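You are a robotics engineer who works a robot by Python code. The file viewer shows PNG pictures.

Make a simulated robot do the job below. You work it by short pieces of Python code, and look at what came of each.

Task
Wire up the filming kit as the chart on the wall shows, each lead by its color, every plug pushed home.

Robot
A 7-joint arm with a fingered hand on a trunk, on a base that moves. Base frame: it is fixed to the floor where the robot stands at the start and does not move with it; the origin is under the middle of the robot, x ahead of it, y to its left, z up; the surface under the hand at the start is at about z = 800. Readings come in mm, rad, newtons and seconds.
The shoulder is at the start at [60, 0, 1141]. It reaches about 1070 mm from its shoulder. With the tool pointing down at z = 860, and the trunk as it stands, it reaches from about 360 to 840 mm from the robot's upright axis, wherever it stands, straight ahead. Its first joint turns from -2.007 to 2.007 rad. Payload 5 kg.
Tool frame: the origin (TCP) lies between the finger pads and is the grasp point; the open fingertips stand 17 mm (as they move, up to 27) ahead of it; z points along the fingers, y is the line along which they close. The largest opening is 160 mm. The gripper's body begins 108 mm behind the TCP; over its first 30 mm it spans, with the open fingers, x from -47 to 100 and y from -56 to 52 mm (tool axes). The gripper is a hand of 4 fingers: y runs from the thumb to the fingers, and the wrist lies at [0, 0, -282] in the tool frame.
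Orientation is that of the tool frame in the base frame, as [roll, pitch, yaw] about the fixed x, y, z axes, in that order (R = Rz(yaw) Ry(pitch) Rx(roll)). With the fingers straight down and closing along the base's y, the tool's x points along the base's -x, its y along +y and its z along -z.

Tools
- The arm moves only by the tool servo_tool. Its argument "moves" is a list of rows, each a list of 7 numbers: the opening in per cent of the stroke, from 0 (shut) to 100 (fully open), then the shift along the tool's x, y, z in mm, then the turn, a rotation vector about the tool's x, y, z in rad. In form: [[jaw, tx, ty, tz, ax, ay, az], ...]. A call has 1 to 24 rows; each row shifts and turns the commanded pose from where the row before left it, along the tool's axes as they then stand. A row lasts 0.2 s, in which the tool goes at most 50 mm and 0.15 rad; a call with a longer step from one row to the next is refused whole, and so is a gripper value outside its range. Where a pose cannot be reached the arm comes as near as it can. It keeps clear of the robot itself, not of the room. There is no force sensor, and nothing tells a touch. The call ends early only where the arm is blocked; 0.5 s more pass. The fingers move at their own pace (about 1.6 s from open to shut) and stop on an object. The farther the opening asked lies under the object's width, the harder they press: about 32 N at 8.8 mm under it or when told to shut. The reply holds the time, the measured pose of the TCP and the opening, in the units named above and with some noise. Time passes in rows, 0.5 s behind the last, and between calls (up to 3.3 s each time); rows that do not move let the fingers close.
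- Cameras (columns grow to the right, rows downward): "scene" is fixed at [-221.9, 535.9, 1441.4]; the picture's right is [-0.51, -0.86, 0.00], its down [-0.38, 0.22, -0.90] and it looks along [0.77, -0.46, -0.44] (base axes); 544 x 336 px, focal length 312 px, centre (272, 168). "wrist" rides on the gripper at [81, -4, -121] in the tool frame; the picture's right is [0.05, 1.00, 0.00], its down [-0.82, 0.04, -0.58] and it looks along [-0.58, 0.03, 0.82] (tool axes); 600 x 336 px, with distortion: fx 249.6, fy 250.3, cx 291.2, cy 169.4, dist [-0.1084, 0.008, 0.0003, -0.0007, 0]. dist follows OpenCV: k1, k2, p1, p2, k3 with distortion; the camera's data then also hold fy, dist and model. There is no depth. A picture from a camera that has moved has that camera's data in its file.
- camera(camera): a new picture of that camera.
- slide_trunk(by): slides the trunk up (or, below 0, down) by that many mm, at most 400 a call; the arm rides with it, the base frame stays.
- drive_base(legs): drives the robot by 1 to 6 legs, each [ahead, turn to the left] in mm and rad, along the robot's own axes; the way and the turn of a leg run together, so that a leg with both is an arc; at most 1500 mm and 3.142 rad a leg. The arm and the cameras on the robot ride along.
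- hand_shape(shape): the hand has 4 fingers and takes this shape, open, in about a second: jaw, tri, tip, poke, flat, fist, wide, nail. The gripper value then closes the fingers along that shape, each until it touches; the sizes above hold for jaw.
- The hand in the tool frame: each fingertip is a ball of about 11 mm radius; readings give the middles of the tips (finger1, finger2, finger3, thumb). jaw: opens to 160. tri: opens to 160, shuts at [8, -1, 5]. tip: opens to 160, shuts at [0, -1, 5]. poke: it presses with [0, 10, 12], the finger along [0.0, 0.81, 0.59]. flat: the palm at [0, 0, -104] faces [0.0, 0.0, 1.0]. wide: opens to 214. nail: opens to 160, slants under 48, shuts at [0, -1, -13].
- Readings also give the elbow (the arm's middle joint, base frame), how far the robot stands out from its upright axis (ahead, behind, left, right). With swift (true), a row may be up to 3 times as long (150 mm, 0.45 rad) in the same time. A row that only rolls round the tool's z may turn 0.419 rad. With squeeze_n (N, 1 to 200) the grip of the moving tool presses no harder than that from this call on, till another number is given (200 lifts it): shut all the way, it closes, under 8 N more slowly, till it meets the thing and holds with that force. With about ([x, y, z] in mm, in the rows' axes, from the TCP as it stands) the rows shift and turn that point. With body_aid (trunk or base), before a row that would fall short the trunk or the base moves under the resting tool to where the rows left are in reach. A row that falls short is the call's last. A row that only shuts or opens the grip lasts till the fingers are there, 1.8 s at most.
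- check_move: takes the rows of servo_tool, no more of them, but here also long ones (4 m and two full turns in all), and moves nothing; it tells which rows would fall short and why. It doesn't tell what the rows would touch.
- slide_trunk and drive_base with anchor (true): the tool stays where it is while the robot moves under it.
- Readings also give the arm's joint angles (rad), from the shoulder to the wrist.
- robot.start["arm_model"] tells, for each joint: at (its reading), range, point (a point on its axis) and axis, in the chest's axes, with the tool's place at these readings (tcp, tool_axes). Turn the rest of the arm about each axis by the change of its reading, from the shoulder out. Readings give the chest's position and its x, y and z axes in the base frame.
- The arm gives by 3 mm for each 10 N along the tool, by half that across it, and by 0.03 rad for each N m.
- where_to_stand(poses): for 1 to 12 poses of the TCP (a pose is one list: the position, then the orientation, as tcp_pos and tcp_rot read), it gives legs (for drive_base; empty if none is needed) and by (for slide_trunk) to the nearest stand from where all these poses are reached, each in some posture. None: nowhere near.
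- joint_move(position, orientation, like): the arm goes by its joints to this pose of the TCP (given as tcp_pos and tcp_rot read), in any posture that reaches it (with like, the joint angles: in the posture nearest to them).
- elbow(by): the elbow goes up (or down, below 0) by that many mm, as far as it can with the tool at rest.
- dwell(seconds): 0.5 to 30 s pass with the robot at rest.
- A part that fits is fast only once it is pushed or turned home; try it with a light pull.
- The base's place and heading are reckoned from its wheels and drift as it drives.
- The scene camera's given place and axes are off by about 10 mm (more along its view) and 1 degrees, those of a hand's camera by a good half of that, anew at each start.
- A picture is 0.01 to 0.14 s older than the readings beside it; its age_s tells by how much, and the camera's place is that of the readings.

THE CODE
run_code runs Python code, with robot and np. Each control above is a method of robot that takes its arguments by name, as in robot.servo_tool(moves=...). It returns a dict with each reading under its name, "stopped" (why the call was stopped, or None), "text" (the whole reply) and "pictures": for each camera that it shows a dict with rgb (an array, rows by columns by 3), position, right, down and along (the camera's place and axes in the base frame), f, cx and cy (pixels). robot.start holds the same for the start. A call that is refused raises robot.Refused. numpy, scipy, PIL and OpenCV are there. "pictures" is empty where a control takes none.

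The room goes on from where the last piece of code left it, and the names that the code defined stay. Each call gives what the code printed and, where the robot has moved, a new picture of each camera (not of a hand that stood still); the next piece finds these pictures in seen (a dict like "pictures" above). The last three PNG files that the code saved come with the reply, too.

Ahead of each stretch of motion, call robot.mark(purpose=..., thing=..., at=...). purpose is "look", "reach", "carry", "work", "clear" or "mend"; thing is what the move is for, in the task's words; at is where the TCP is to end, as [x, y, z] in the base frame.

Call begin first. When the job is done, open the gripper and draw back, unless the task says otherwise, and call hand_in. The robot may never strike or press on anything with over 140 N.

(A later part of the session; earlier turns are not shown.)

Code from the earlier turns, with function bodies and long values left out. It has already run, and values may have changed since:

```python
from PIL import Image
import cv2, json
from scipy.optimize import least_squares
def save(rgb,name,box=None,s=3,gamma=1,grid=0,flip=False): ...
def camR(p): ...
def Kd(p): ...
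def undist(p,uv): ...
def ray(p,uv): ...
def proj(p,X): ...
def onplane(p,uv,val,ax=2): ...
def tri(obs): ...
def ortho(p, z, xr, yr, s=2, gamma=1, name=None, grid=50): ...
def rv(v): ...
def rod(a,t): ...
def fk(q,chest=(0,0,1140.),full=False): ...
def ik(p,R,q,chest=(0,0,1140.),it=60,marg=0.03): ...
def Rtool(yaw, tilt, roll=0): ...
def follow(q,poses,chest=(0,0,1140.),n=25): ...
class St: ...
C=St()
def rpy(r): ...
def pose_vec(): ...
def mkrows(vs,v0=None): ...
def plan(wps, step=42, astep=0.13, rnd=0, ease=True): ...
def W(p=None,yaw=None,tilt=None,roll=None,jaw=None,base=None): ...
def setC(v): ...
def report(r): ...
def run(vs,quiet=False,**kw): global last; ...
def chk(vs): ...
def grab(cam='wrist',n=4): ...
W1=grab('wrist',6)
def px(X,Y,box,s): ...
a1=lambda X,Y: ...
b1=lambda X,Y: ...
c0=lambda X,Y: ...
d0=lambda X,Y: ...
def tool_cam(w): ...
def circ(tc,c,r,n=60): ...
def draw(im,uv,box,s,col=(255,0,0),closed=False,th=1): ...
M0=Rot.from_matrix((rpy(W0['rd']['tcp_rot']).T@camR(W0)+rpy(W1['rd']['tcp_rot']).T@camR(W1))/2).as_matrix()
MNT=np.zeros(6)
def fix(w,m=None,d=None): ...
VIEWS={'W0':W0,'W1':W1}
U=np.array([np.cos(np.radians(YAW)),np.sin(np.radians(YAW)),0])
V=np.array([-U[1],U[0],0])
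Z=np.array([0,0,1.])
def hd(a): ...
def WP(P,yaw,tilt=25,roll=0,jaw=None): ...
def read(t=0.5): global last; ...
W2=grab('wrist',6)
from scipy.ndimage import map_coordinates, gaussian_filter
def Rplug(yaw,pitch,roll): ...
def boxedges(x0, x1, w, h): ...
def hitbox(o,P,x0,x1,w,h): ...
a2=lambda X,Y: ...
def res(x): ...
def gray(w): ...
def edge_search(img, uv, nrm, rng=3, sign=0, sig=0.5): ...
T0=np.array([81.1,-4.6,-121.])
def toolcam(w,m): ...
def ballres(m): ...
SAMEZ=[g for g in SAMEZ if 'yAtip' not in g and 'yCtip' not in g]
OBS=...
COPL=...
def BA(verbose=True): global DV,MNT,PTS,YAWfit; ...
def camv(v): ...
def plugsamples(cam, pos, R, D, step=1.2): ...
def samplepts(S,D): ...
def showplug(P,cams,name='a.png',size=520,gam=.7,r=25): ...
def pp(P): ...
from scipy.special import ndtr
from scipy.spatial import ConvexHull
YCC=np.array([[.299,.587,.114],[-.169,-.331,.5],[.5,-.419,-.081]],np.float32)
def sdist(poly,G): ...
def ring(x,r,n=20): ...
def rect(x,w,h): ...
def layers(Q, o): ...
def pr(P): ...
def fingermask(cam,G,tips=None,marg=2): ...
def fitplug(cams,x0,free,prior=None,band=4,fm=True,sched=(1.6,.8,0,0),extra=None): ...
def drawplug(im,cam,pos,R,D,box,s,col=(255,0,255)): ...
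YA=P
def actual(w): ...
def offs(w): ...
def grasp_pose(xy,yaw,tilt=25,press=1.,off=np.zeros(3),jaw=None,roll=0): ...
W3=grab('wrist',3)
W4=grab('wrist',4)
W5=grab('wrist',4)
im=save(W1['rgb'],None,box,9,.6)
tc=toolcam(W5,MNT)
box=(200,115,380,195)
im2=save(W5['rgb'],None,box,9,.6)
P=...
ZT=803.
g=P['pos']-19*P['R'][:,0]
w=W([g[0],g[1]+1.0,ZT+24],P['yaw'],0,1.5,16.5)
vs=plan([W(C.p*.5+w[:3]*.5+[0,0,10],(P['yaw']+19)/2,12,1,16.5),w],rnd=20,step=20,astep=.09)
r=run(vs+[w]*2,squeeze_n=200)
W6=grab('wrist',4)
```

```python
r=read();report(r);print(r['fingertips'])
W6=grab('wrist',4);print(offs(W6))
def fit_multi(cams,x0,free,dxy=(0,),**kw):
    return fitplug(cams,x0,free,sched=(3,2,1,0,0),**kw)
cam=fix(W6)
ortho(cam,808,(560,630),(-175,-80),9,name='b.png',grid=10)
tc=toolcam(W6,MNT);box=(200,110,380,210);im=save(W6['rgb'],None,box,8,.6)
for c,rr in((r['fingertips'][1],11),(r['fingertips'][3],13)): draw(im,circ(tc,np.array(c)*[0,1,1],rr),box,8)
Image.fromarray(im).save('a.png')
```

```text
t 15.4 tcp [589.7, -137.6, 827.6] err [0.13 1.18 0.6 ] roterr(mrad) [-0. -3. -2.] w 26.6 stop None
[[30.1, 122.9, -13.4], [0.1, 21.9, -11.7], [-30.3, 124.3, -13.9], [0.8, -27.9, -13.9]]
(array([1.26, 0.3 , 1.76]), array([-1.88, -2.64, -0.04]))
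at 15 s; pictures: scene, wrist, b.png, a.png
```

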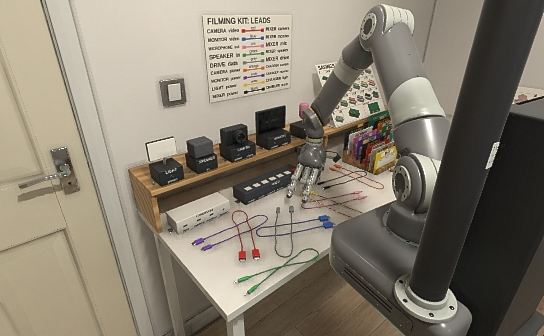

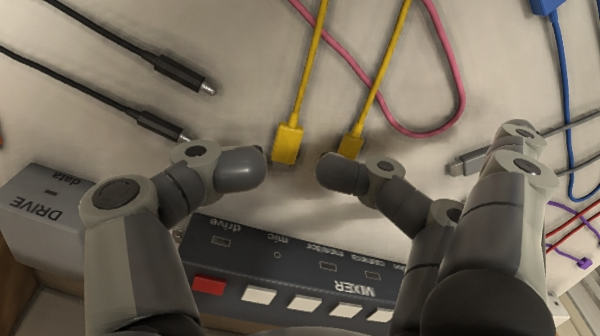

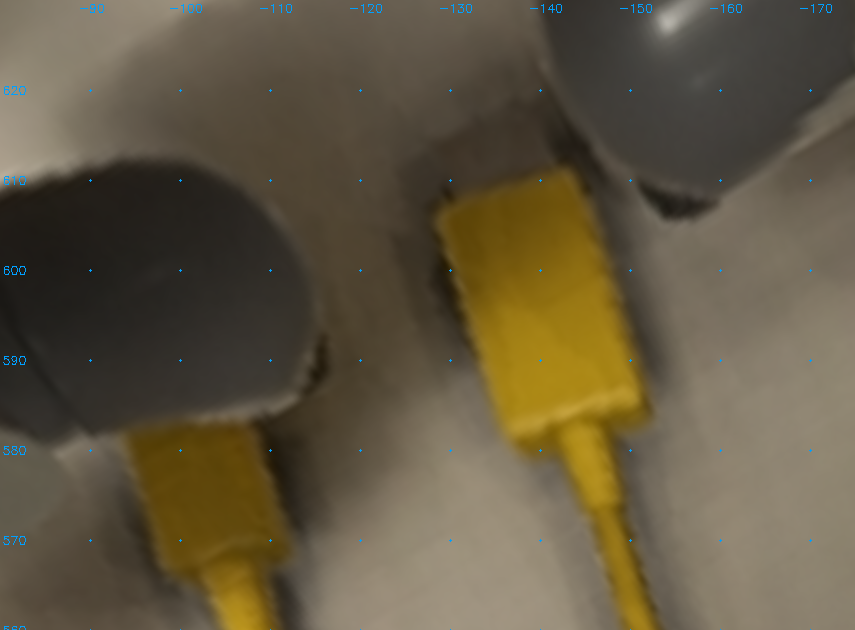

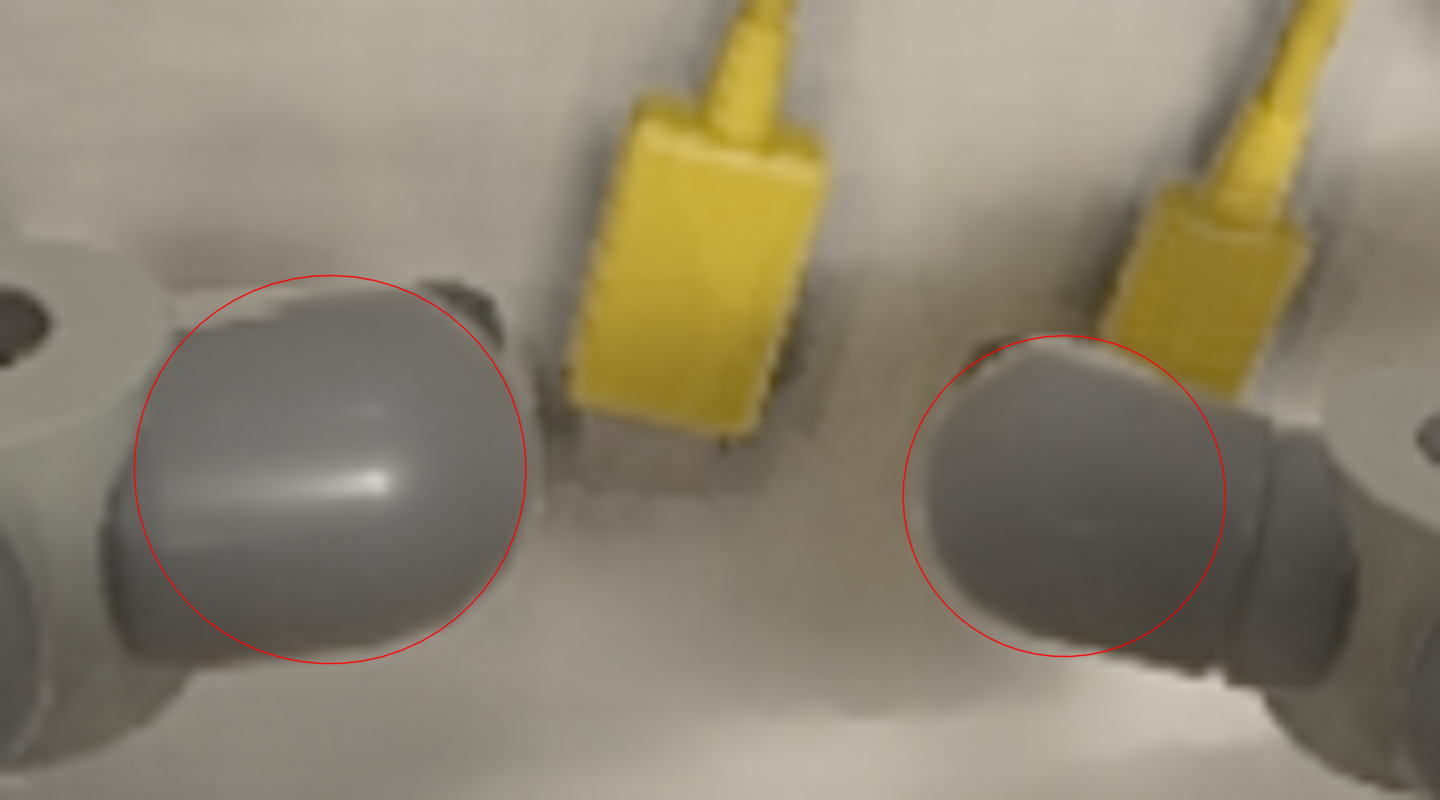

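```python
w=W([589.9,-140.1,799.3],16.5,0,1.0,15)
robot.mark(purpose='mend',thing='yellow lead, wide plug',at=list(w[:3].round()))
r=run([W(w[:3]+[0,0,22],21,base=w),W(w[:3]+[0,0,13],base=w),W(w[:3]+[0,0,4],base=w),w]);print(r['fingertips'])
W7=grab('wrist',3);print(offs(W7))
r=run([W(jaw=0)],squeeze_n=5);print(r['fingertips'])
W8=grab('wrist',4);print(offs(W8))
Image.fromarray(np.hstack([save(x['rgb'],None,(225,115,345,210),7,.7) for x in(W7,W8)])).save('a.png')
```

```text
t 16.7 tcp [590.9, -141.3, 801.8] err [ 1.  -1.2  2.5] roterr(mrad) [ 2. -0. -2.] w 24.7 stop None
[[30.2, 123.3, -12.9], [0.4, 22.5, -12.8], [-30.3, 124.0, -14.8], [0.9, -24.4, -14.0]]
(array([ 0.33, -0.68,  2.39]), array([ 2.43, -0.17, -1.9 ]))
t 18.1 tcp [590.6, -140.8, 801.3] err [ 0.7 -0.7  2. ] roterr(mrad) [ 1.  1. -1.] w 12.4 stop None
[[29.3, 114.7, -7.1], [0.2, 15.1, -11.8], [-30.1, 114.9, -7.0], [0.3, -19.0, -14.1]]
(array([0.84, 0.47, 2.15]), array([12.32,  1.44,  1.43]))
at 19 s; pictures: scene, wrist, a.png
```

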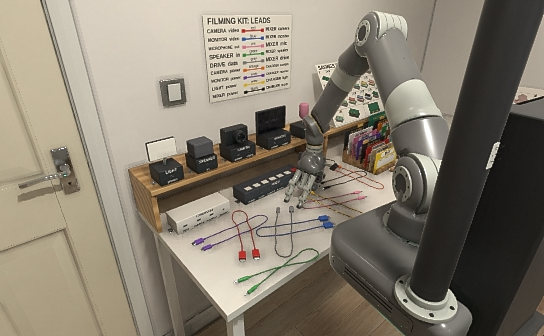

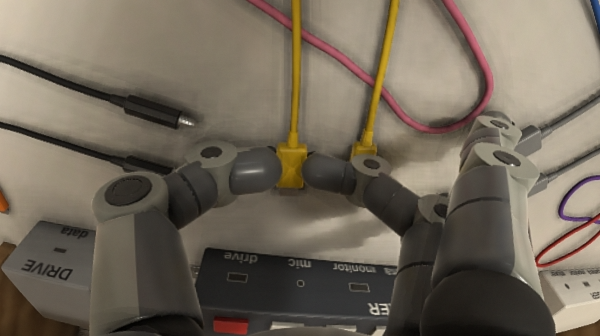

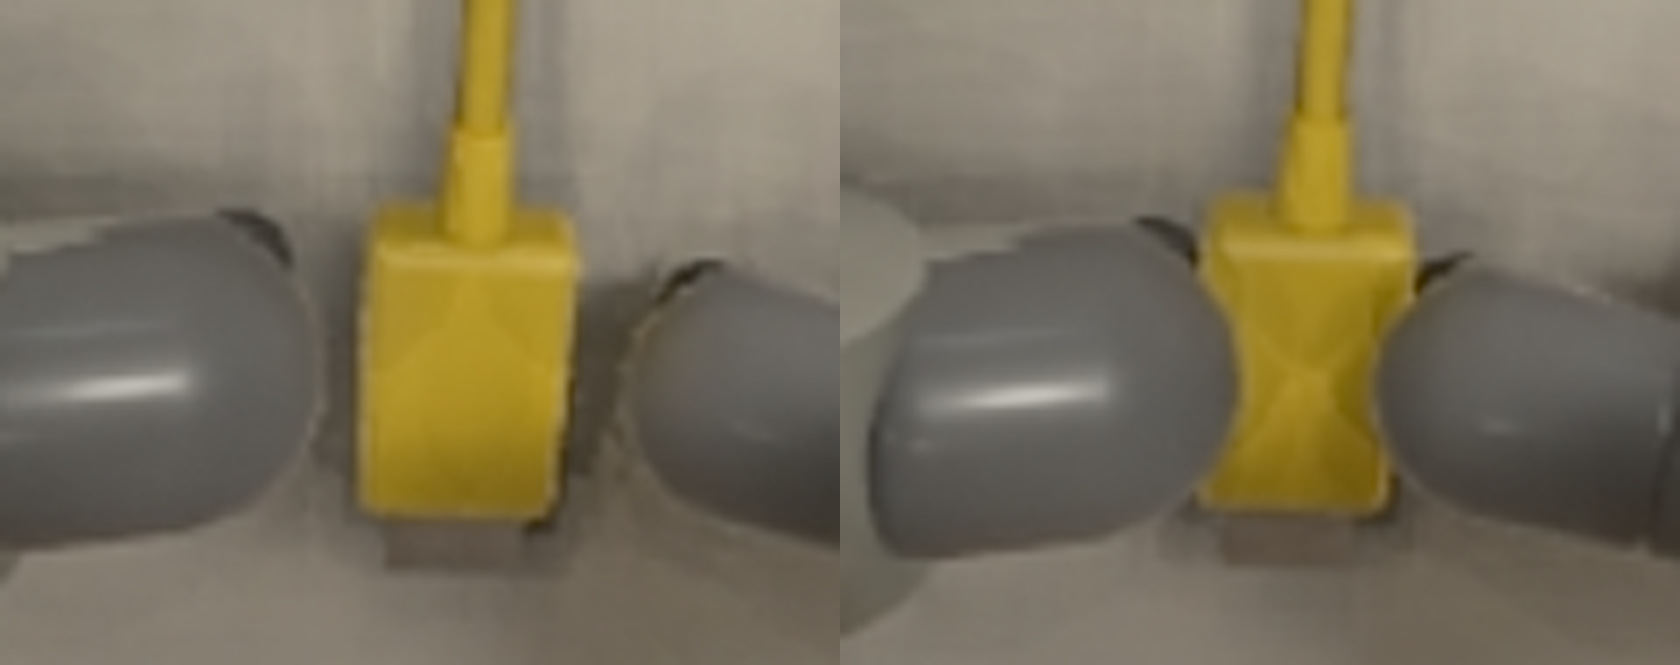

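```python
robot.mark(purpose='carry',thing='yellow lead, wide plug',at=list((C.p+[0,0,36]).round()))
r=run([W(C.p+[0,0,d]) for d in(6,14,22,30,36)]);print(r['fingertips'])
W9=grab('wrist',4);print(offs(W9))
Image.fromarray(np.hstack([save(x['rgb'],None,(225,105,345,210),7,.7) for x in(W8,W9)])).save('a.png')
```

```text
t 20.2 tcp [589.9, -139.4, 837.0] err [0.  0.7 1.7] roterr(mrad) [-2.  0. -0.] w 9.8 stop None
[[30.6, 108.1, -1.3], [-0.2, 13.4, -11.7], [-30.0, 101.7, 2.7], [0.2, -18.9, -14.4]]
(array([ 0.58, -0.77,  1.26]), array([-1.9 , -1.51, -1.57]))
at 20 s; pictures: scene, wrist, a.png
```

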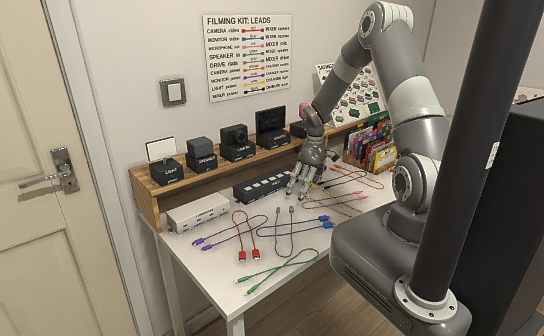

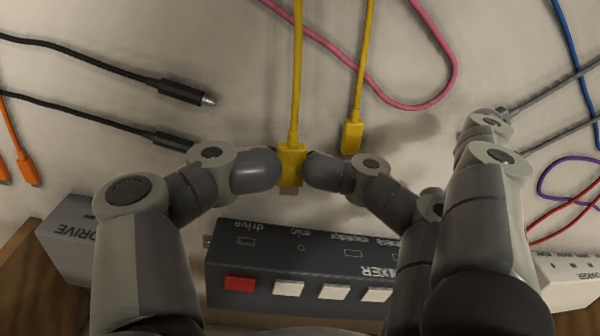

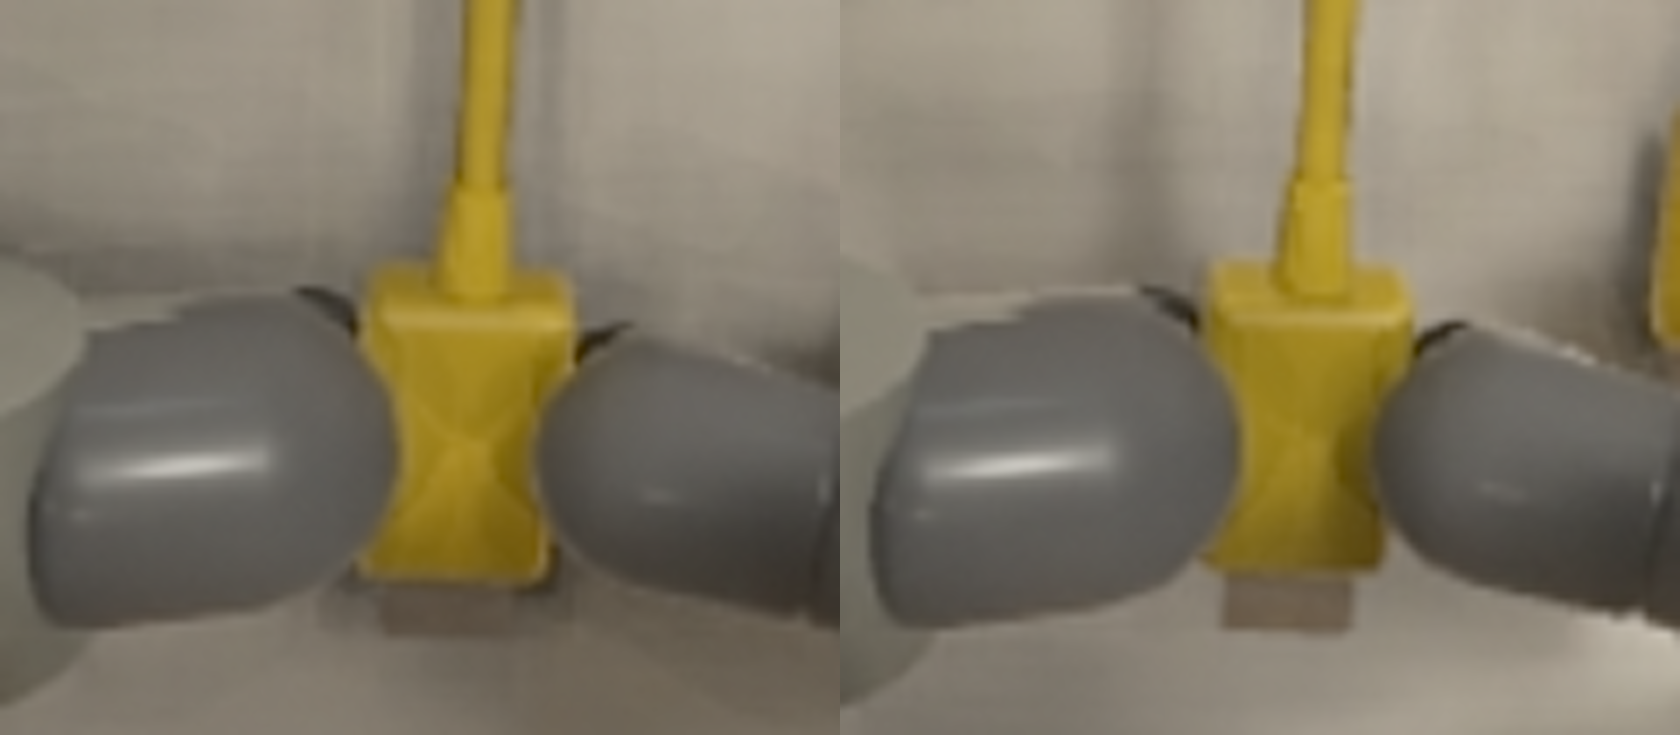

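```python
for i in range(2):
    r=read(1.0);print(r['clock'],r['gripper_width'],r['fingertips'])
W10=grab('wrist',4);print(offs(W10))
Image.fromarray(np.hstack([save(x['rgb'],None,(225,105,345,210),7,.7) for x in(W9,W10)])).save('a.png')
```

```text
21.2 9.8 [[30.6, 108.1, -1.3], [-0.2, 13.4, -11.7], [-30.0, 101.7, 2.7], [0.2, -18.9, -14.4]]
22.2 9.8 [[30.6, 108.1, -1.3], [-0.2, 13.4, -11.7], [-30.0, 101.7, 2.7], [0.2, -18.9, -14.4]]
(array([ 0.62, -0.67,  1.12]), array([-1.7 , -0.97, -1.86]))
at 22 s; pictures: scene, wrist, a.png
```

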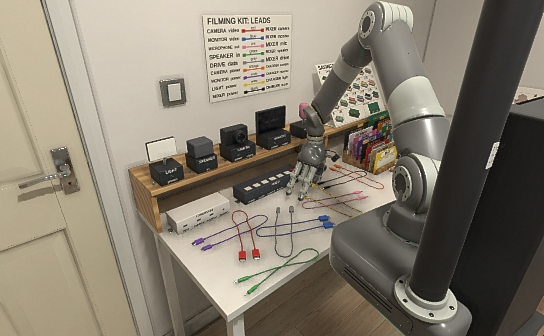

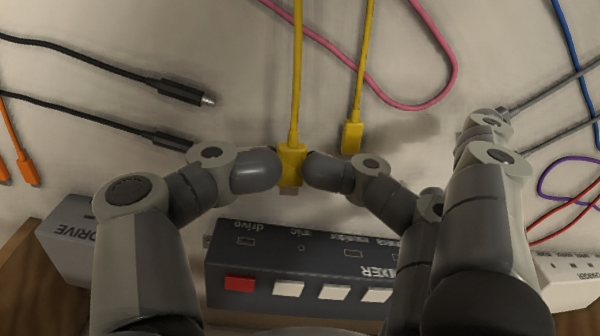

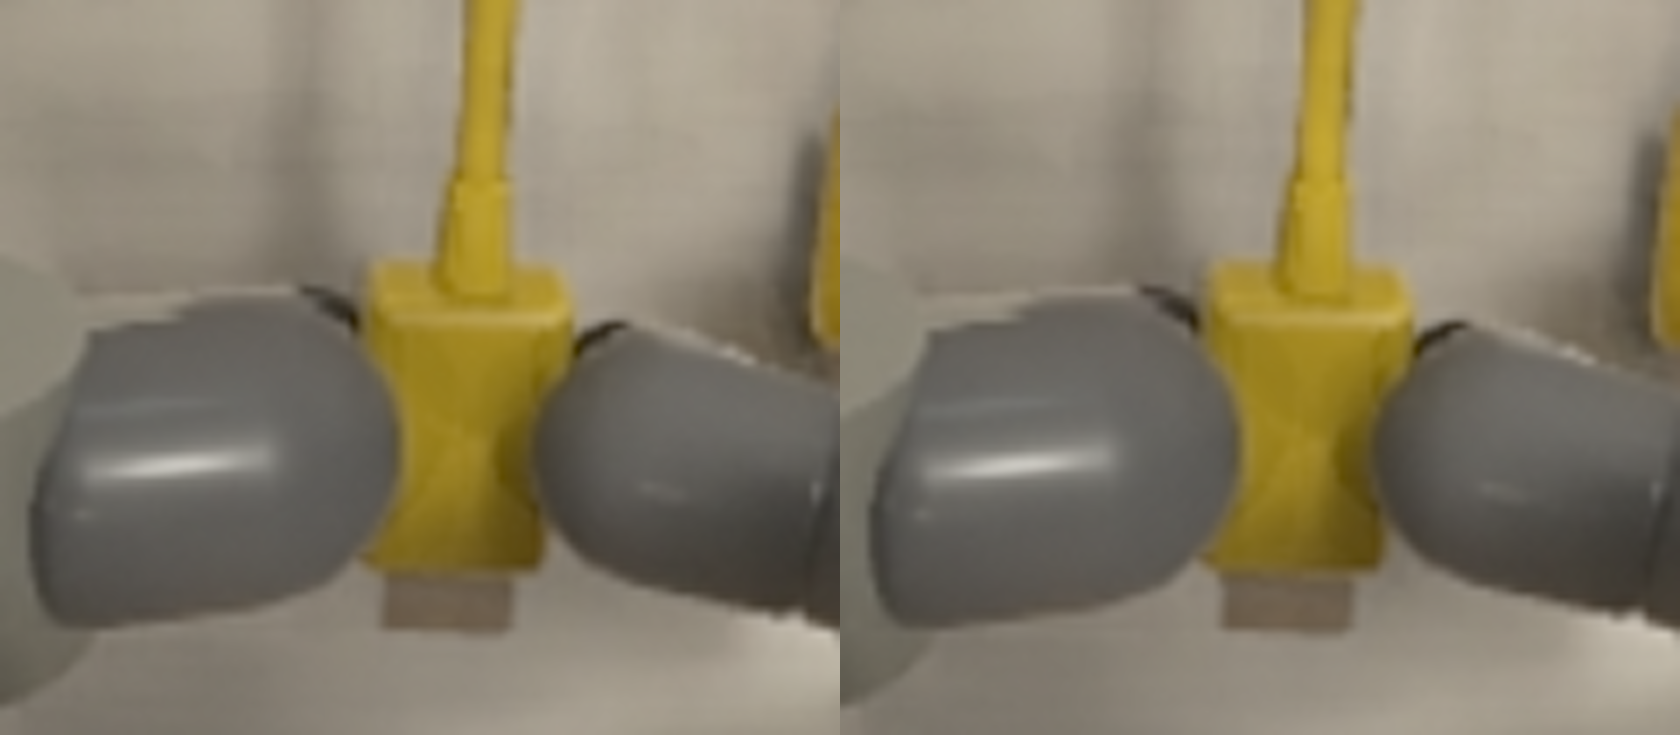

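```python
r=run([W(jaw=0)]*2,squeeze_n=14);print(r['fingertips'])
W11=grab('wrist',4);print(offs(W11))
Image.fromarray(np.hstack([save(x['rgb'],None,(225,105,345,210),7,.7) for x in(W10,W11)])).save('a.png')
```

```text
t 23.0 tcp [589.9, -139.4, 836.8] err [0.  0.7 1.5] roterr(mrad) [-2.  0. -0.] w 8.4 stop None
[[30.1, 108.0, -1.6], [-0.2, 13.4, -11.7], [-29.1, 96.9, 2.6], [-0.6, -18.6, -14.2]]
(array([ 0.62, -0.79,  1.12]), array([-1.83, -0.95, -1.84]))
at 23 s; pictures: scene, wrist, a.png
```

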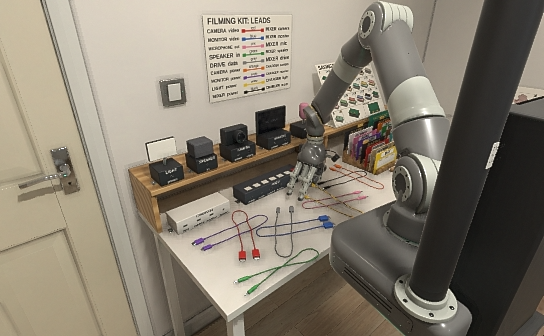

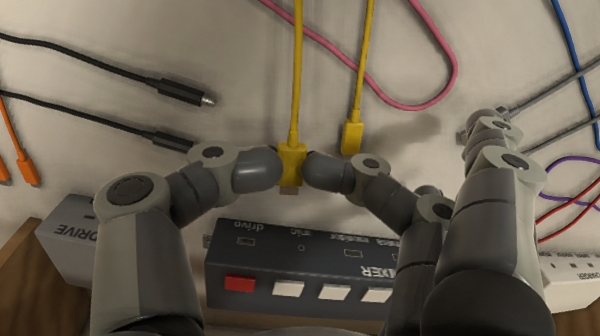

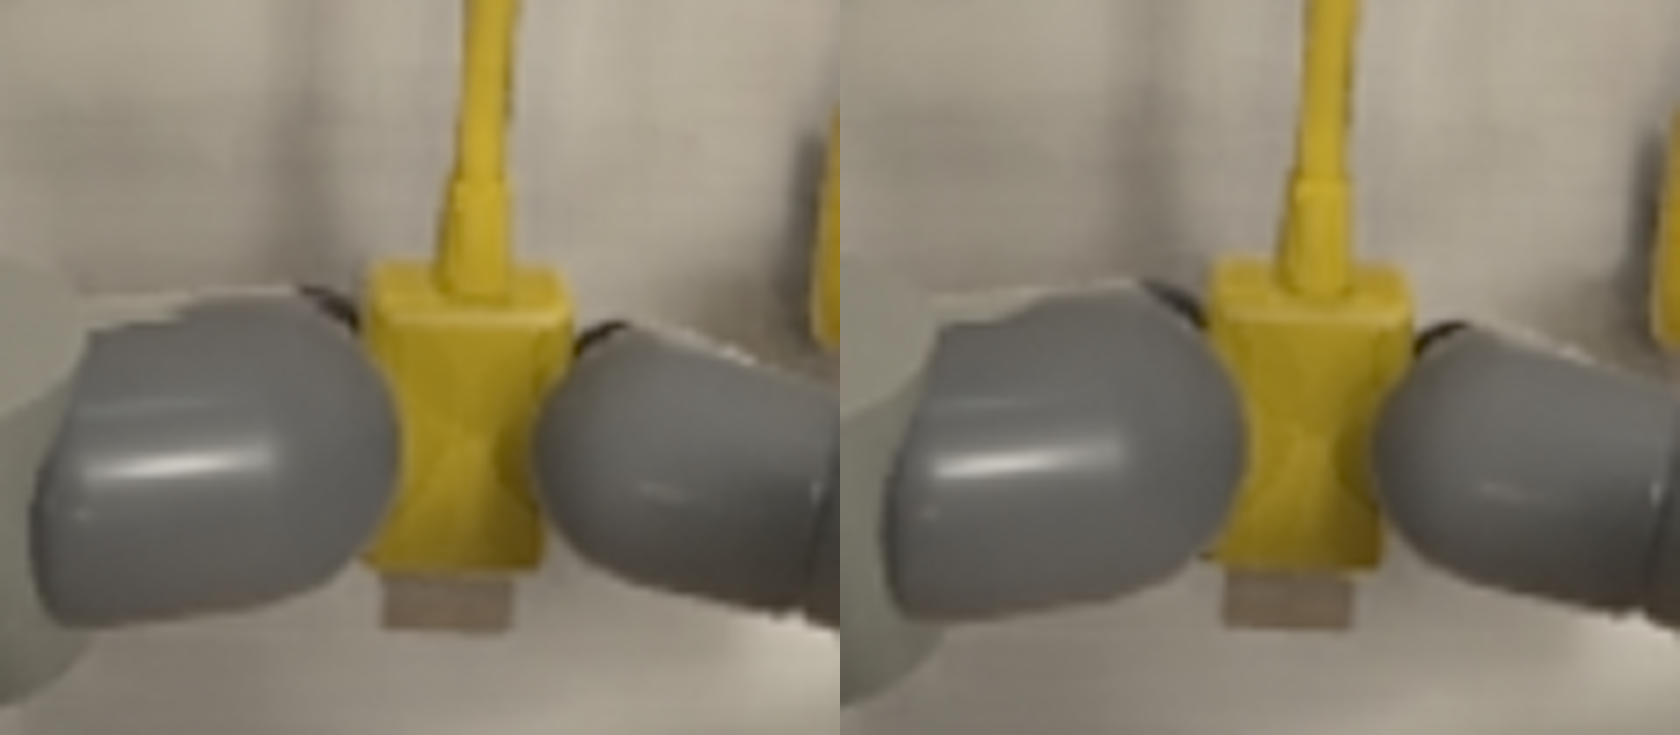

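```python
def tf(u,v,z): return U*u+V*v+Z*z
def uvz(X): X=np.array(X); return np.array([X@U,X@V,X[2]])
SD={'A':[13.,5.4,1.],'H':[15.,5.4,1.],'C':[9.2,3.4,1.],'J':[4.,4.,1.],'B':[6.,6.,1.]}
def sockpoly(kind,w,h):
    if kind in'JB': t=np.arange(20)*np.pi/10; return np.c_[w/2*np.cos(t),w/2*np.sin(t)]
    return np.array([[-w,-h],[w,-h],[w,h],[-w,h]])/2
def fitsock(cam,X0,kind,dims=False,search=4,extra=None,band=2.5):
    d0=np.array(SD[kind]);X0=np.array(X0,float);img=gray(cam)
    def polys(x):
        w,h,r=(x[2:5] if dims else d0);c=X0+V*x[0]+Z*x[1]
        return [proj(cam,c+p[:,:1]*V+p[:,1:]*Z) for p in(sockpoly(kind,w+2*r,h+2*r),sockpoly(kind,w,h))]
    def setup(x):
        po=polys(x)[0];lo=np.maximum(np.floor(po.min(0)-band),0).astype(int);hi=np.minimum(np.ceil(po.max(0)+band),[599,335]).astype(int)
        G=np.stack(np.meshgrid(np.arange(lo[0],hi[0]+1),np.arange(lo[1],hi[1]+1)),-1).reshape(-1,2);G=G[sdist(po,G)>-band]
        if extra is not None: G=G[extra(cam,G)]
        return G.astype(float),img[G[:,1],G[:,0]].astype(float)
    def model(x,G,Y):
        po,pi=polys(x);a=ndtr(sdist(po,G)/.5);b=ndtr(sdist(pi,G)/.5);g=G-G.mean(0)
        A=np.c_[1-a,(1-a)*g/10,a-b,b];cf=np.linalg.lstsq(A,Y,rcond=None)[0];return A@cf-Y,cf
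    x=np.r_[0,0,d0] if dims else np.zeros(2)
    if search:
        best=None
        for dv in np.arange(-search,search+.1,.5):
            for dz in np.arange(-search,search+.1,.5):
                xx=x.copy();xx[:2]=dv,dz;G,Y=setup(xx);r,cf=model(xx,G,Y)
                sc=(Y.var()-r.var())*(1 if cf[4]<cf[3] and (cf[3]>cf[0] or cf[0]>90) and cf[4]<cf[0]+8 else .1)
                if best is None or sc>best[0]: best=(sc,xx)
        x=best[1]
    for it in range(2):
        G,Y=setup(x);x00=x.copy();s=least_squares(lambda d:model(x00+d-1,G,Y)[0],np.ones(len(x)),diff_step=.02);x=x00+s.x-1
    r,cf=model(x,G,Y);X=X0+V*x[0]+Z*x[1]
    return dict(X=X,uv=proj(cam,X),x=x,r2=1-r.var()/Y.var(),cf=cf,polys=polys(x),cam=cam)
def tile(fs,name,size=200,hw=12,per=8,lab=None):
    ims=[]
    for i,f in enumerate(fs):
        c=f['uv'];box=(int(c[0])-hw,int(c[1])-hw,int(c[0])+hw,int(c[1])+hw);sc=size/2/hw
        rgb=np.pad(f['cam']['rgb'],((20,20),(20,20),(0,0)));im=save(rgb,None,[b+20 for b in box],sc,.6)
        for p in f['polys'][:1]: draw(im,p,box,sc,(255,0,255),True)
        im=cv2.resize(im,(size,size))
        if lab: cv2.putText(im,lab[i],(2,12),0,.45,(0,255,255),1)
        ims.append(im)
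    while len(ims)%per: ims.append(ims[0]*0)
    Image.fromarray(np.vstack([np.hstack(ims[i:i+per]) for i in range(0,len(ims),per)])).save(name)
for k in('mixspk','mixcam','mixmon','mixmic','campow','camvid','monpow','mixFLb','mixFRb'): print(k,uvz(PTS[k]))
um=uvz(PTS['mixcam'])[0]
for v,w in dict(W3=W3,W5=W5,W6=W6,W7=W7,W10=W10).items(): VIEWS[v]=w;DV[v]=np.zeros(6)
print('drive',uvz(onplane(camv('W2'),(105,174),825.4)),'chg',[uvz(onplane(camv('W1'),u,825.4)) for u in((421.5,159.5),(452,161))])
SK={'mixdrv':(tf(um,uvz(PTS['mixmic'])[1]-48,825.4),'A'),'mixmic':(PTS['mixmic'],'J'),'mixmon':(PTS['mixmon'],'H'),'mixcam':(PTS['mixcam'],'H'),'mixspk':(PTS['mixspk'],'J'),'campow':(PTS['campow'],'C'),'camvid':(PTS['camvid'],'H'),'monpow':(PTS['monpow'],'C')}
fs=[];lab=[]
for k,vs in dict(mixdrv=['W3','W5','W6','W7','W10'],mixmic=['W2','W3','W5','W6','W7','W10'],mixmon=['W2','W3','W6','W7','W10'],mixcam=['W1','W6','W10'],mixspk=['W1'],campow=['W0','W1'],camvid=['W0','W1'],monpow=['W0','W1']).items():
    for v in vs:
        f=fitsock(camv(v),*SK[k],dims=True,search=3);fs.append(f);lab.append(k+' '+v);print(k,v,f['x'],round(f['r2'],2),f['cf'][[0,3,4]])
tile(fs,'a.png',lab=lab)
```

```text
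mixspk [655.3  -65.93 825.39]
mixcam [ 655.28 -114.4   825.38]
mixmon [ 655.34 -161.85  825.34]
mixmic [ 655.32 -209.22  825.38]
campow [706.45  -2.25 983.91]
camvid [706.43 -53.96 983.9 ]
monpow [ 706.49 -175.05  983.91]
mixFLb [655.28   9.2  803.08]
mixFRb [ 655.41 -284.94  803.1 ]
drive [ 655.19 -392.82  825.4 ] chg [array([657.37, 104.35, 825.4 ]), array([657.3 , 152.13, 825.4 ])]
Traceback (most recent call last):
  File "code24", line 53, in <module>
    f=fitsock(camv(v),*SK[k],dims=True,search=3);fs.append(f);lab.append(k+' '+v);print(k,v,f['x'],round(f['r2'],2),f['cf'][[0,3,4]])
  File "code24", line 26, in fitsock
    xx=x.copy();xx[:2]=dv,dz;G,Y=setup(xx);r,cf=model(xx,G,Y)
                                                ~~~~~^^^^^^^^
  File "code24", line 20, in model
    A=np.c_[1-a,(1-a)*g/10,a-b,b];cf=np.linalg.lstsq(A,Y,rcond=None)[0];return A@cf-Y,cf
                ~~~~~^~
ValueError: operands could not be broadcast together with shapes (281,) (281,2)
at 23 s; pictures: none, as the robot has not moved
```

```python
def fitsock(cam,X0,kind,dims=False,search=4,extra=None,band=2.5):
    d0=np.array(SD[kind]);X0=np.array(X0,float);img=gray(cam)
    def polys(x):
        w,h,r=(x[2:5] if dims else d0);c=X0+V*x[0]+Z*x[1]
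        return [proj(cam,c+p[:,:1]*V+p[:,1:]*Z) for p in(sockpoly(kind,w+2*r,h+2*r),sockpoly(kind,w,h))]
    def setup(x):
        po=polys(x)[0];lo=np.maximum(np.floor(po.min(0)-band),0).astype(int);hi=np.minimum(np.ceil(po.max(0)+band),[599,335]).astype(int)
        G=np.stack(np.meshgrid(np.arange(lo[0],hi[0]+1),np.arange(lo[1],hi[1]+1)),-1).reshape(-1,2);G=G[sdist(po,G)>-band]
        if extra is not None: G=G[extra(cam,G)]
        return G.astype(float),img[G[:,1],G[:,0]].astype(float)
    def model(x,G,Y):
        po,pi=polys(x);a=ndtr(sdist(po,G)/.5);b=ndtr(sdist(pi,G)/.5);g=G-G.mean(0)
        A=np.c_[1-a,(1-a)[:,None]*g/10,a-b,b];cf=np.linalg.lstsq(A,Y,rcond=None)[0];return A@cf-Y,cf
    x=np.r_[0,0,d0] if dims else np.zeros(2)
    if search:
        best=None
        for dv in np.arange(-search,search+.1,.5):
            for dz in np.arange(-search,search+.1,.5):
                xx=x.copy();xx[:2]=dv,dz;G,Y=setup(xx);r,cf=model(xx,G,Y)
                sc=(1-r.var()/Y.var())*(1 if cf[4]<cf[3] and (cf[3]>cf[0] or cf[0]>90) else .1)
                if best is None or sc>best[0]: best=(sc,xx)
        x=best[1]
    for it in range(2):
        G,Y=setup(x);x00=x.copy();s=least_squares(lambda d:model(x00+d-1,G,Y)[0],np.ones(len(x)),diff_step=.02);x=x00+s.x-1
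    r,cf=model(x,G,Y);X=X0+V*x[0]+Z*x[1]
    return dict(X=X,uv=proj(cam,X),x=x,r2=1-r.var()/Y.var(),cf=cf,polys=polys(x),cam=cam)
fs=[];lab=[]
for k,vs in dict(mixdrv=['W3','W5','W6','W7','W10'],mixmic=['W2','W3','W5','W6','W7','W10'],mixmon=['W2','W3','W6','W7','W10'],mixcam=['W1','W6','W10'],mixspk=['W1'],campow=['W1'],camvid=['W1'],monpow=['W1']).items():
    for v in vs:
        f=fitsock(camv(v),*SK[k],dims=True,search=3);fs.append(f);lab.append(k+' '+v);print(k,v,f['x'],round(f['r2'],2),f['cf'][[0,3,4]])
tile(fs,'a.png',lab=lab)
```

```text
mixdrv W3 [ 0.09 -0.83 12.74  5.24  0.92] 0.87 [ 46.88 101.06  40.43]
mixdrv W5 [ -1.97  -2.05 -12.63 -17.61  14.41] 0.75 [48.89 44.28 37.16]
mixdrv W6 [-0.02 -0.08 12.34  4.89  1.23] 0.82 [28.48 58.27 32.51]
mixdrv W7 [-0.59 -1.3  12.59  5.1   1.07] 0.9 [30.75 62.06 23.41]
mixdrv W10 [-0.88 -0.71 11.65  4.27  1.7 ] 0.81 [30.4  55.92 30.36]
mixmic W2 [0.01 0.04 3.81 4.   1.3 ] 0.9 [48.76 95.44 46.92]
mixmic W3 [-0.3  -0.87  4.29  4.    0.77] 0.94 [ 48.15 128.94  45.91]
mixmic W5 [-1.16 -0.32  3.32  3.99  1.55] 0.93 [47.79 87.75 47.53]
mixmic W6 [-0.77 -0.04  3.82  4.    1.11] 0.93 [37.04 81.84 34.53]
mixmic W7 [-0.74 -1.33  3.82  1.76  1.33] 0.92 [44.22 87.25 35.45]
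mixmic W10 [-1.49 -0.73  3.31  2.95  1.59] 0.88 [34.69 61.62 26.3 ]
mixmon W2 [-0.07 -0.   13.89  4.56  1.69] 0.84 [48.66 84.   42.38]
mixmon W3 [-0.06 -0.86 15.04  5.22  0.93] 0.88 [ 49.2  106.09  35.92]
mixmon W6 [-0.48 -0.02 13.93  4.55  1.58] 0.87 [44.53 78.06 38.56]
mixmon W7 [-0.36 -1.21 14.31  4.84  1.24] 0.85 [48.19 90.62 39.15]
mixmon W10 [-1.36 -0.74 15.96  6.29  0.04] 0.87 [  48.9  1548.01   49.26]
mixcam W1 [ 0.5  -0.23 13.06  3.85  2.09] 0.61 [45.27 62.58 36.59]
mixcam W6 [-0.76  0.06 14.45  5.02  1.19] 0.8 [46.97 84.75 44.81]
mixcam W10 [14.82 -2.16 29.18  8.4  -4.17] 0.88 [71.11 64.04 42.82]
mixspk W1 [0.04 0.08 5.17 2.92 0.34] 0.96 [ 46.17 136.92  55.98]
campow W1 [ 0.05  0.06  9.38  4.29 -0.14] 0.93 [  44.34 -601.95   25.71]
camvid W1 [-0.14  0.16 14.    4.64  1.05] 0.94 [ 43.62 102.13  11.25]
monpow W1 [ 0.49  0.35  9.91  4.23 -0.08] 0.91 [   44.5  -1010.27    23.92]
at 23 s; pictures: a.png
```

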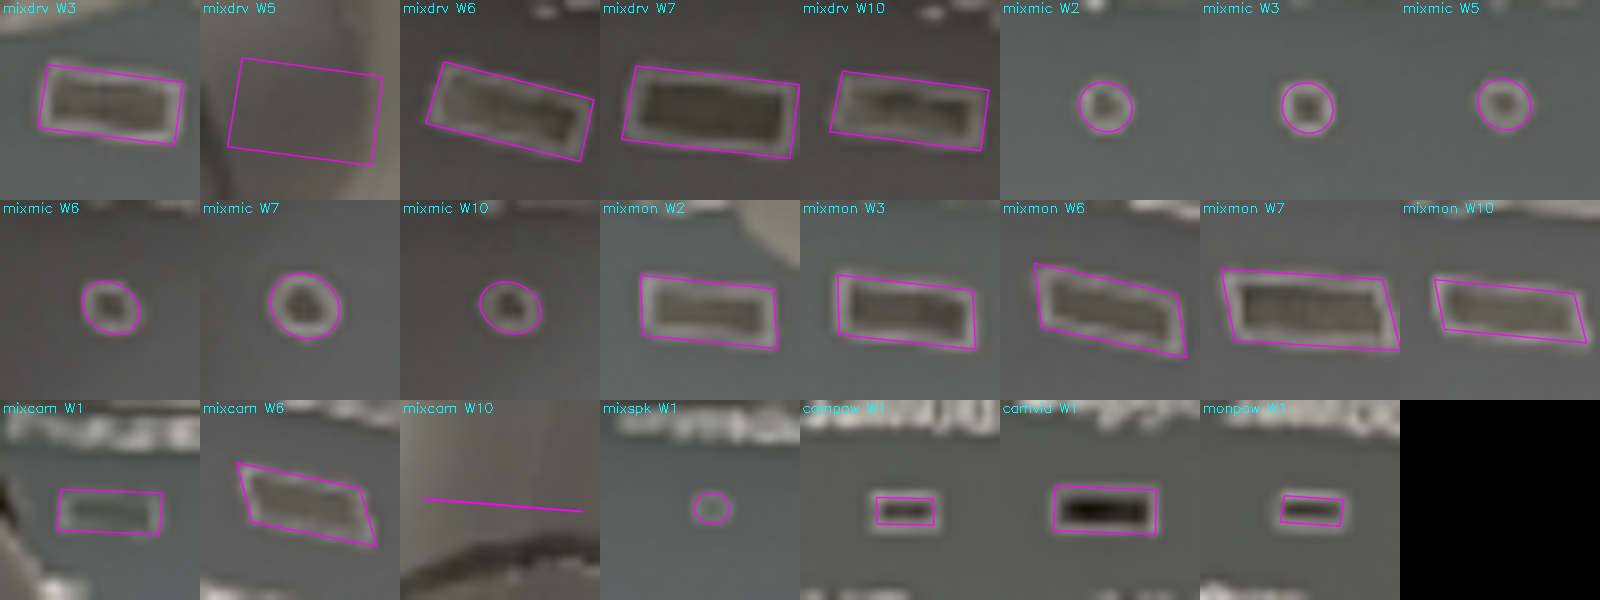

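```python
SD={'A':[12.6,5.1,1.1],'H':[14.5,5.0,1.15],'C':[8.9,3.1,1.05],'J':[4.1,4.1,1.1],'B':[6.1,6.1,1.1]}
def addobs(k,v,uv):
    global OBS
    OBS=[o for o in OBS if not(o[0]==k and o[1]==v)]+[(k,v,tuple(uv))]
SK['mixpow']=(tf(um,-18.2,825.4),'B');SK['drive']=(tf(um,-392.8,825.4),'C')
fs=[];lab=[]
for k,vs in dict(mixdrv=['W3','W6','W7','W10'],mixmic=['W2','W3','W5','W6','W7','W10'],mixmon=['W2','W3','W6','W7','W10'],mixcam=['W1','W6'],mixspk=['W1'],campow=['W1'],camvid=['W1'],monpow=['W1'],drive=['W1','W2','W3','W5','W6','W7','W10']).items():
    for v in vs:
        f=fitsock(camv(v),*SK[k],search=3);addobs(k,v,f['uv'])
        if k=='drive': fs.append(f);lab.append(k+' '+v);print(k,v,f['x'],round(f['r2'],2))
tile(fs,'a.png',lab=lab)
SAMEZ[4]+=['mixdrv'];COPL[0]+=['mixdrv']
BA(False)
for v in VIEWS: print(v,DV[v][:3]*1000,DV[v][3:])
for k in PTS: print(k,uvz(PTS[k]),end='; ')
def layers(Q,o):
    L,Wd,H,l,w,h=[Q[k] for k in 'L W H l w h'.split()];r=Q.get('r',0)
    if Q.get('round'):
        nose=[(np.r_[ring(0,w/2),ring(l,w/2)],'c',0)];body=[(np.r_[ring(-L,Wd/2),ring(0,Wd/2)],'c',0)]
        if o[0]<-L: body.append((ring(-L,Wd/2),'f',0))
    else:
        nose=[(np.r_[rect(0,w,h),rect(l,w,h)],'f',0)];body=[(np.r_[rect(-L+r,Wd-2*r,H-2*r),rect(-r,Wd-2*r,H-2*r)],'f',r)]
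        e=.3*r;top=np.r_[rect(-L+e,Wd-2*e,H-2*e)[2:],rect(-e,Wd-2*e,H-2*e)[2:]]
        if o[0]<-L-20 and abs(o[1])>.15*np.linalg.norm(o): body.append((rect(-L+e,Wd-2*e,H-2*e),'f',0))
        body.append((top,'g',0))
    rel=[(np.r_[ring(-L,Q.get('rr',2.8),12),ring(-L-10,2.3,12)],'c',0)]
    return nose+body+rel if o[0]<0 else rel+body+nose
def lsd(cam,Q,o,G):
    pos,R=pr(Q);Ls=layers(Q,o);sc=250/((pos-10*R[:,0]-cam['position'])@cam['along'])
    return [sdist(proj(cam,p@R.T+pos),G)+r*sc for p,k,r in Ls],Ls
def fingermask(cam,G,tips=None,marg=2):
    rd=cam['rd'];Rt=camR(cam)@(M0@rv(MNT[:3])).T; pt=cam['position']-Rt@(T0+M0@MNT[3:])
    ok=np.ones(len(G),bool);tips=np.array(rd['fingertips'] if tips is None else tips,float)
    for i,r,dn in((1,11,(0,22,-8)),(3,13,(0,-22,-6))):
        c=tips[i]*[0,1,1];poly=np.r_[circ(cam,pt+Rt@c,r,24),circ(cam,pt+Rt@(c+dn),r+1,24)];ok&=sdist(poly,G)<-marg
    return ok
def fitplug(cams,x0,free,prior=None,band=4,fm=True,sched=(1.6,.8,0,0),extra=None):
    P={k:v for k,v in x0.items() if np.isscalar(v)}
    for sb in sched:
        pos,R=pr(P);DAT=[]
        for cam in cams:
            o=R.T@(cam['position']-pos);al=np.vstack([proj(cam,p@R.T+pos) for p,k,r in layers(P,o)])
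            bd=band+2.5*sb;lo=np.maximum(np.floor(al.min(0)-bd-2),0).astype(int);hi=np.minimum(np.ceil(al.max(0)+bd+2),[599,335]).astype(int)
            G=np.stack(np.meshgrid(np.arange(lo[0],hi[0]+1),np.arange(lo[1],hi[1]+1)),-1).reshape(-1,2)
            ok=np.max(lsd(cam,P,o,G)[0],0)>-bd
            ok&=sdist(proj(cam,np.r_[ring(-P['L']-9,3.6,8),ring(-P['L']-25,6,8)]@R.T+pos),G)<0
            if fm: ok&=fingermask(cam,G,marg=1.5+sb*1.2)
            if extra is not None: ok&=extra(cam,G)
            G=G[ok];img=cam['rgb']@YCC.T
            if sb: img=gaussian_filter(img,(sb,sb,0))
            Y=img[G[:,1],G[:,0]].astype(float);G=G.astype(float)
            gs=int(7+sb*8);cx=np.stack(np.meshgrid(np.arange(lo[0],hi[0]+gs,gs),np.arange(lo[1],hi[1]+gs,gs)),-1).reshape(-1,2)
            B=np.exp(-((G[:,None]-cx[None])**2).sum(-1)/(2*(gs*.75)**2));B/=B.sum(1,keepdims=True);B=B[:,B.max(0)>.03];B=np.c_[np.ones(len(G))*30,B]
            DAT.append((cam,o,G,Y,B,250/np.linalg.norm(o),np.ones((len(G),2))))
        def model(Q,d):
            cam,o,G,Y,B,sc,wt=d;pos,R=pr(Q);SDs,Ls=lsd(cam,Q,o,G)
            c1=proj(cam,pos);a_=c1-proj(cam,pos-10*R[:,0]);a_/=np.linalg.norm(a_)
            s=((G-c1)@[a_[1],-a_[0]])/(5*sc);t=((G-c1)@a_)/(15*sc);out=[]
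            for j,(sig,ch) in enumerate(((.5,[0]),(1.1,[1,2]))):
                sg=np.hypot(sig,sb);rem=np.ones(len(G));cols=[]
                for sd,(p,k,r) in list(zip(SDs,Ls))[::-1]:
                    a=ndtr(sd/sg);v=a*rem;rem=rem*(1-a);cols.append(v*30)
                    if k=='g': cols+=[v*t,v*s]
                    if k=='c' and sb<1: cols+=[v*s*2,v*s*s*2]
                A=np.c_[np.array(cols).T,(B if j==0 else B[:,:1])*rem[:,None]]*wt[:,j:j+1];y=Y[:,ch]*wt[:,j:j+1]
                cf=np.linalg.solve(A.T@A+.02*np.eye(A.shape[1]),A.T@y);out.append((A@cf-y)/[5,3][j])
            return out
        def res(x):
            Q=dict(P);Q.update(zip(fr,x));r=np.concatenate([o.ravel() for d in DAT for o in model(Q,d)])/2.5
            return np.r_[r,prior(Q)] if prior else r
        fr=list(free) if sb<1 else [k for k in free if k in('x','y','z','yaw')]
        if sb==0:
            for d in DAT:
                o=model(P,d);d[6][:,0]=(1+(o[0][:,0]/2)**2)**-.35;d[6][:,1]=(1+(o[1]**2).sum(1)/4)**-.35
        x00=np.array([P[k] for k in fr],float)
        s=least_squares(lambda dx:res(x00+dx-1),np.ones(len(fr)),diff_step=.02,max_nfev=12,xtol=1e-3,ftol=1e-4);P.update(zip(fr,x00+s.x-1))
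    P['sd']=dict(zip(fr,np.round(np.sqrt(np.diag(np.linalg.pinv(s.jac.T@s.jac))),2).tolist()));P['rms']=np.sqrt(np.mean(s.fun**2))*2.5
    P['pos'],P['R']=pr(P);return P
def drawplug(im,cam,pos,R,D,box,s,col=(255,0,255)):
    o=R.T@(cam['position']-pos);sc=250/np.linalg.norm(o)
    for p,k,r in layers(D,o):
        u=proj(cam,p@R.T+pos)
        if r: u=(u[:,None]+r*sc*ring(0,1,12)[None,:,1:]).reshape(-1,2)
        draw(im,u[ConvexHull(u,qhull_options='QJ').vertices],box,s,col,True)
DA=dict(L=27,W=16,H=7,l=7,w=12,h=4.5,r=1.2)
cs=[camv(v) for v in('W5','W6','W7')]
P=fitplug(cs,dict(DA,x=608,y=-136.5,z=805.5,yaw=16.5,pitch=0,roll=0),['x','y','z','yaw','pitch','roll','L','W','H','l','w'],prior=lambda Q:[Q['roll']/2,Q['pitch']/2]);print();pp(P);showplug(P,cs,'b.png')
cs=[camv(v) for v in('W0','W1','W2','W3')]
P=fitplug(cs,dict(DA,x=608,y=-130,z=805.5,yaw=19,pitch=0,roll=0),['x','y','z','yaw','pitch','roll','L','W','H','l','w'],prior=lambda Q:[Q['roll']/2,Q['pitch']/2]);pp(P);showplug(P,cs,'c.png',400)
```

```text
drive W1 [ 1.19 -0.13] 0.99
drive W2 [1.1  0.01] 0.98
drive W3 [ 1.69 -0.85] 0.98
drive W5 [ 0.36 -0.61] 0.98
drive W6 [ 1.71 -0.12] 0.98
drive W7 [1.69 3.16] 0.61
drive W10 [ 0.18 -0.79] 0.9
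mount deg [ 0.06 -0.08 -1.16] +- [0.18 0.13 0.11] mm [-0.29  3.57 -0.41] +- [0.42 0.53 0.42] cost 45.50945461678539 yaw 9.539723357722771
W0 [-0.19 -0.75 -0.16] [0.09 0.08 0.36]
W1 [ 0.33  0.5  -0.91] [ 0.05 -0.74 -0.52]
W2 [-0.16  0.39  0.39] [ 0.25  0.03 -0.28]
W3 [-0.51 -0.35 -0.46] [-0.26 -0.26  0.31]
W5 [-0.44 -0.01  0.9 ] [-0.03  0.35 -0.05]
W6 [-0.61  0.13 -0.14] [-0.48 -0.19  0.1 ]
W7 [ 5.94  0.26 -0.52] [ 0.8   0.04 -0.34]
W10 [ 0.27 -0.17  0.78] [-0.23  0.61  0.36]
b2 [675.32 -57.78 853.01]; b3 [675.45 -98.1  853.04]; bluex [465.42 -37.78 804.77]; camFLb [706.76  25.62 960.19]; camFLt [ 706.63   25.08 1007.37]; camFRb [706.75 -82.34 960.09]; camFRt [ 706.85  -82.18 1007.39]; campow [706.69  -1.92 983.61]; camvid [706.69 -53.86 983.61]; drive [ 655.42 -391.66  824.97]; mixFLb [655.65   9.31 802.42]; mixFRb [ 655.85 -285.29  802.45]; mixFRt [ 655.87 -284.41  849.33]; mixcam [ 655.68 -114.34  824.46]; mixdrv [ 655.79 -257.28  824.46]; mixmic [ 655.77 -209.63  824.49]; mixmon [ 655.78 -161.91  824.48]; mixspk [655.74 -65.84 824.52]; monFLb [ 706.91 -143.29  960.17]; monpow [ 706.78 -174.86  983.64]; pinkx [ 507.96 -200.66  804.47]; yAtip [ 585.2  -228.04  806.14]; yCtip [ 572.48 -191.26  804.61]; 
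{'L': 29.13, 'W': 16.82, 'H': 6.05, 'l': 3.92, 'w': 14.32, 'h': 4.5, 'r': 1.2, 'x': 611.72, 'y': -134.65, 'z': 799.92, 'yaw': 17.04, 'pitch': -4.08, 'roll': -3.14, 'rms': 0.74} {'x': 0.17, 'y': 0.07, 'z': 0.21, 'yaw': 0.08, 'pitch': 0.49, 'roll': 0.32, 'L': 0.21, 'W': 0.04, 'H': 0.1, 'l': 0.21, 'w': 0.27}
{'L': 28.05, 'W': 16.26, 'H': 6.65, 'l': 6.22, 'w': 11.66, 'h': 4.5, 'r': 1.2, 'x': 609.17, 'y': -130.34, 'z': 803.97, 'yaw': 18.76, 'pitch': -0.01, 'roll': -1.29, 'rms': 0.6} {'x': 0.11, 'y': 0.04, 'z': 0.09, 'yaw': 0.1, 'pitch': 0.28, 'roll': 0.29, 'L': 0.17, 'W': 0.05, 'H': 0.1, 'l': 0.12, 'w': 0.11}
at 23 s; pictures: a.png, b.png, c.png
```

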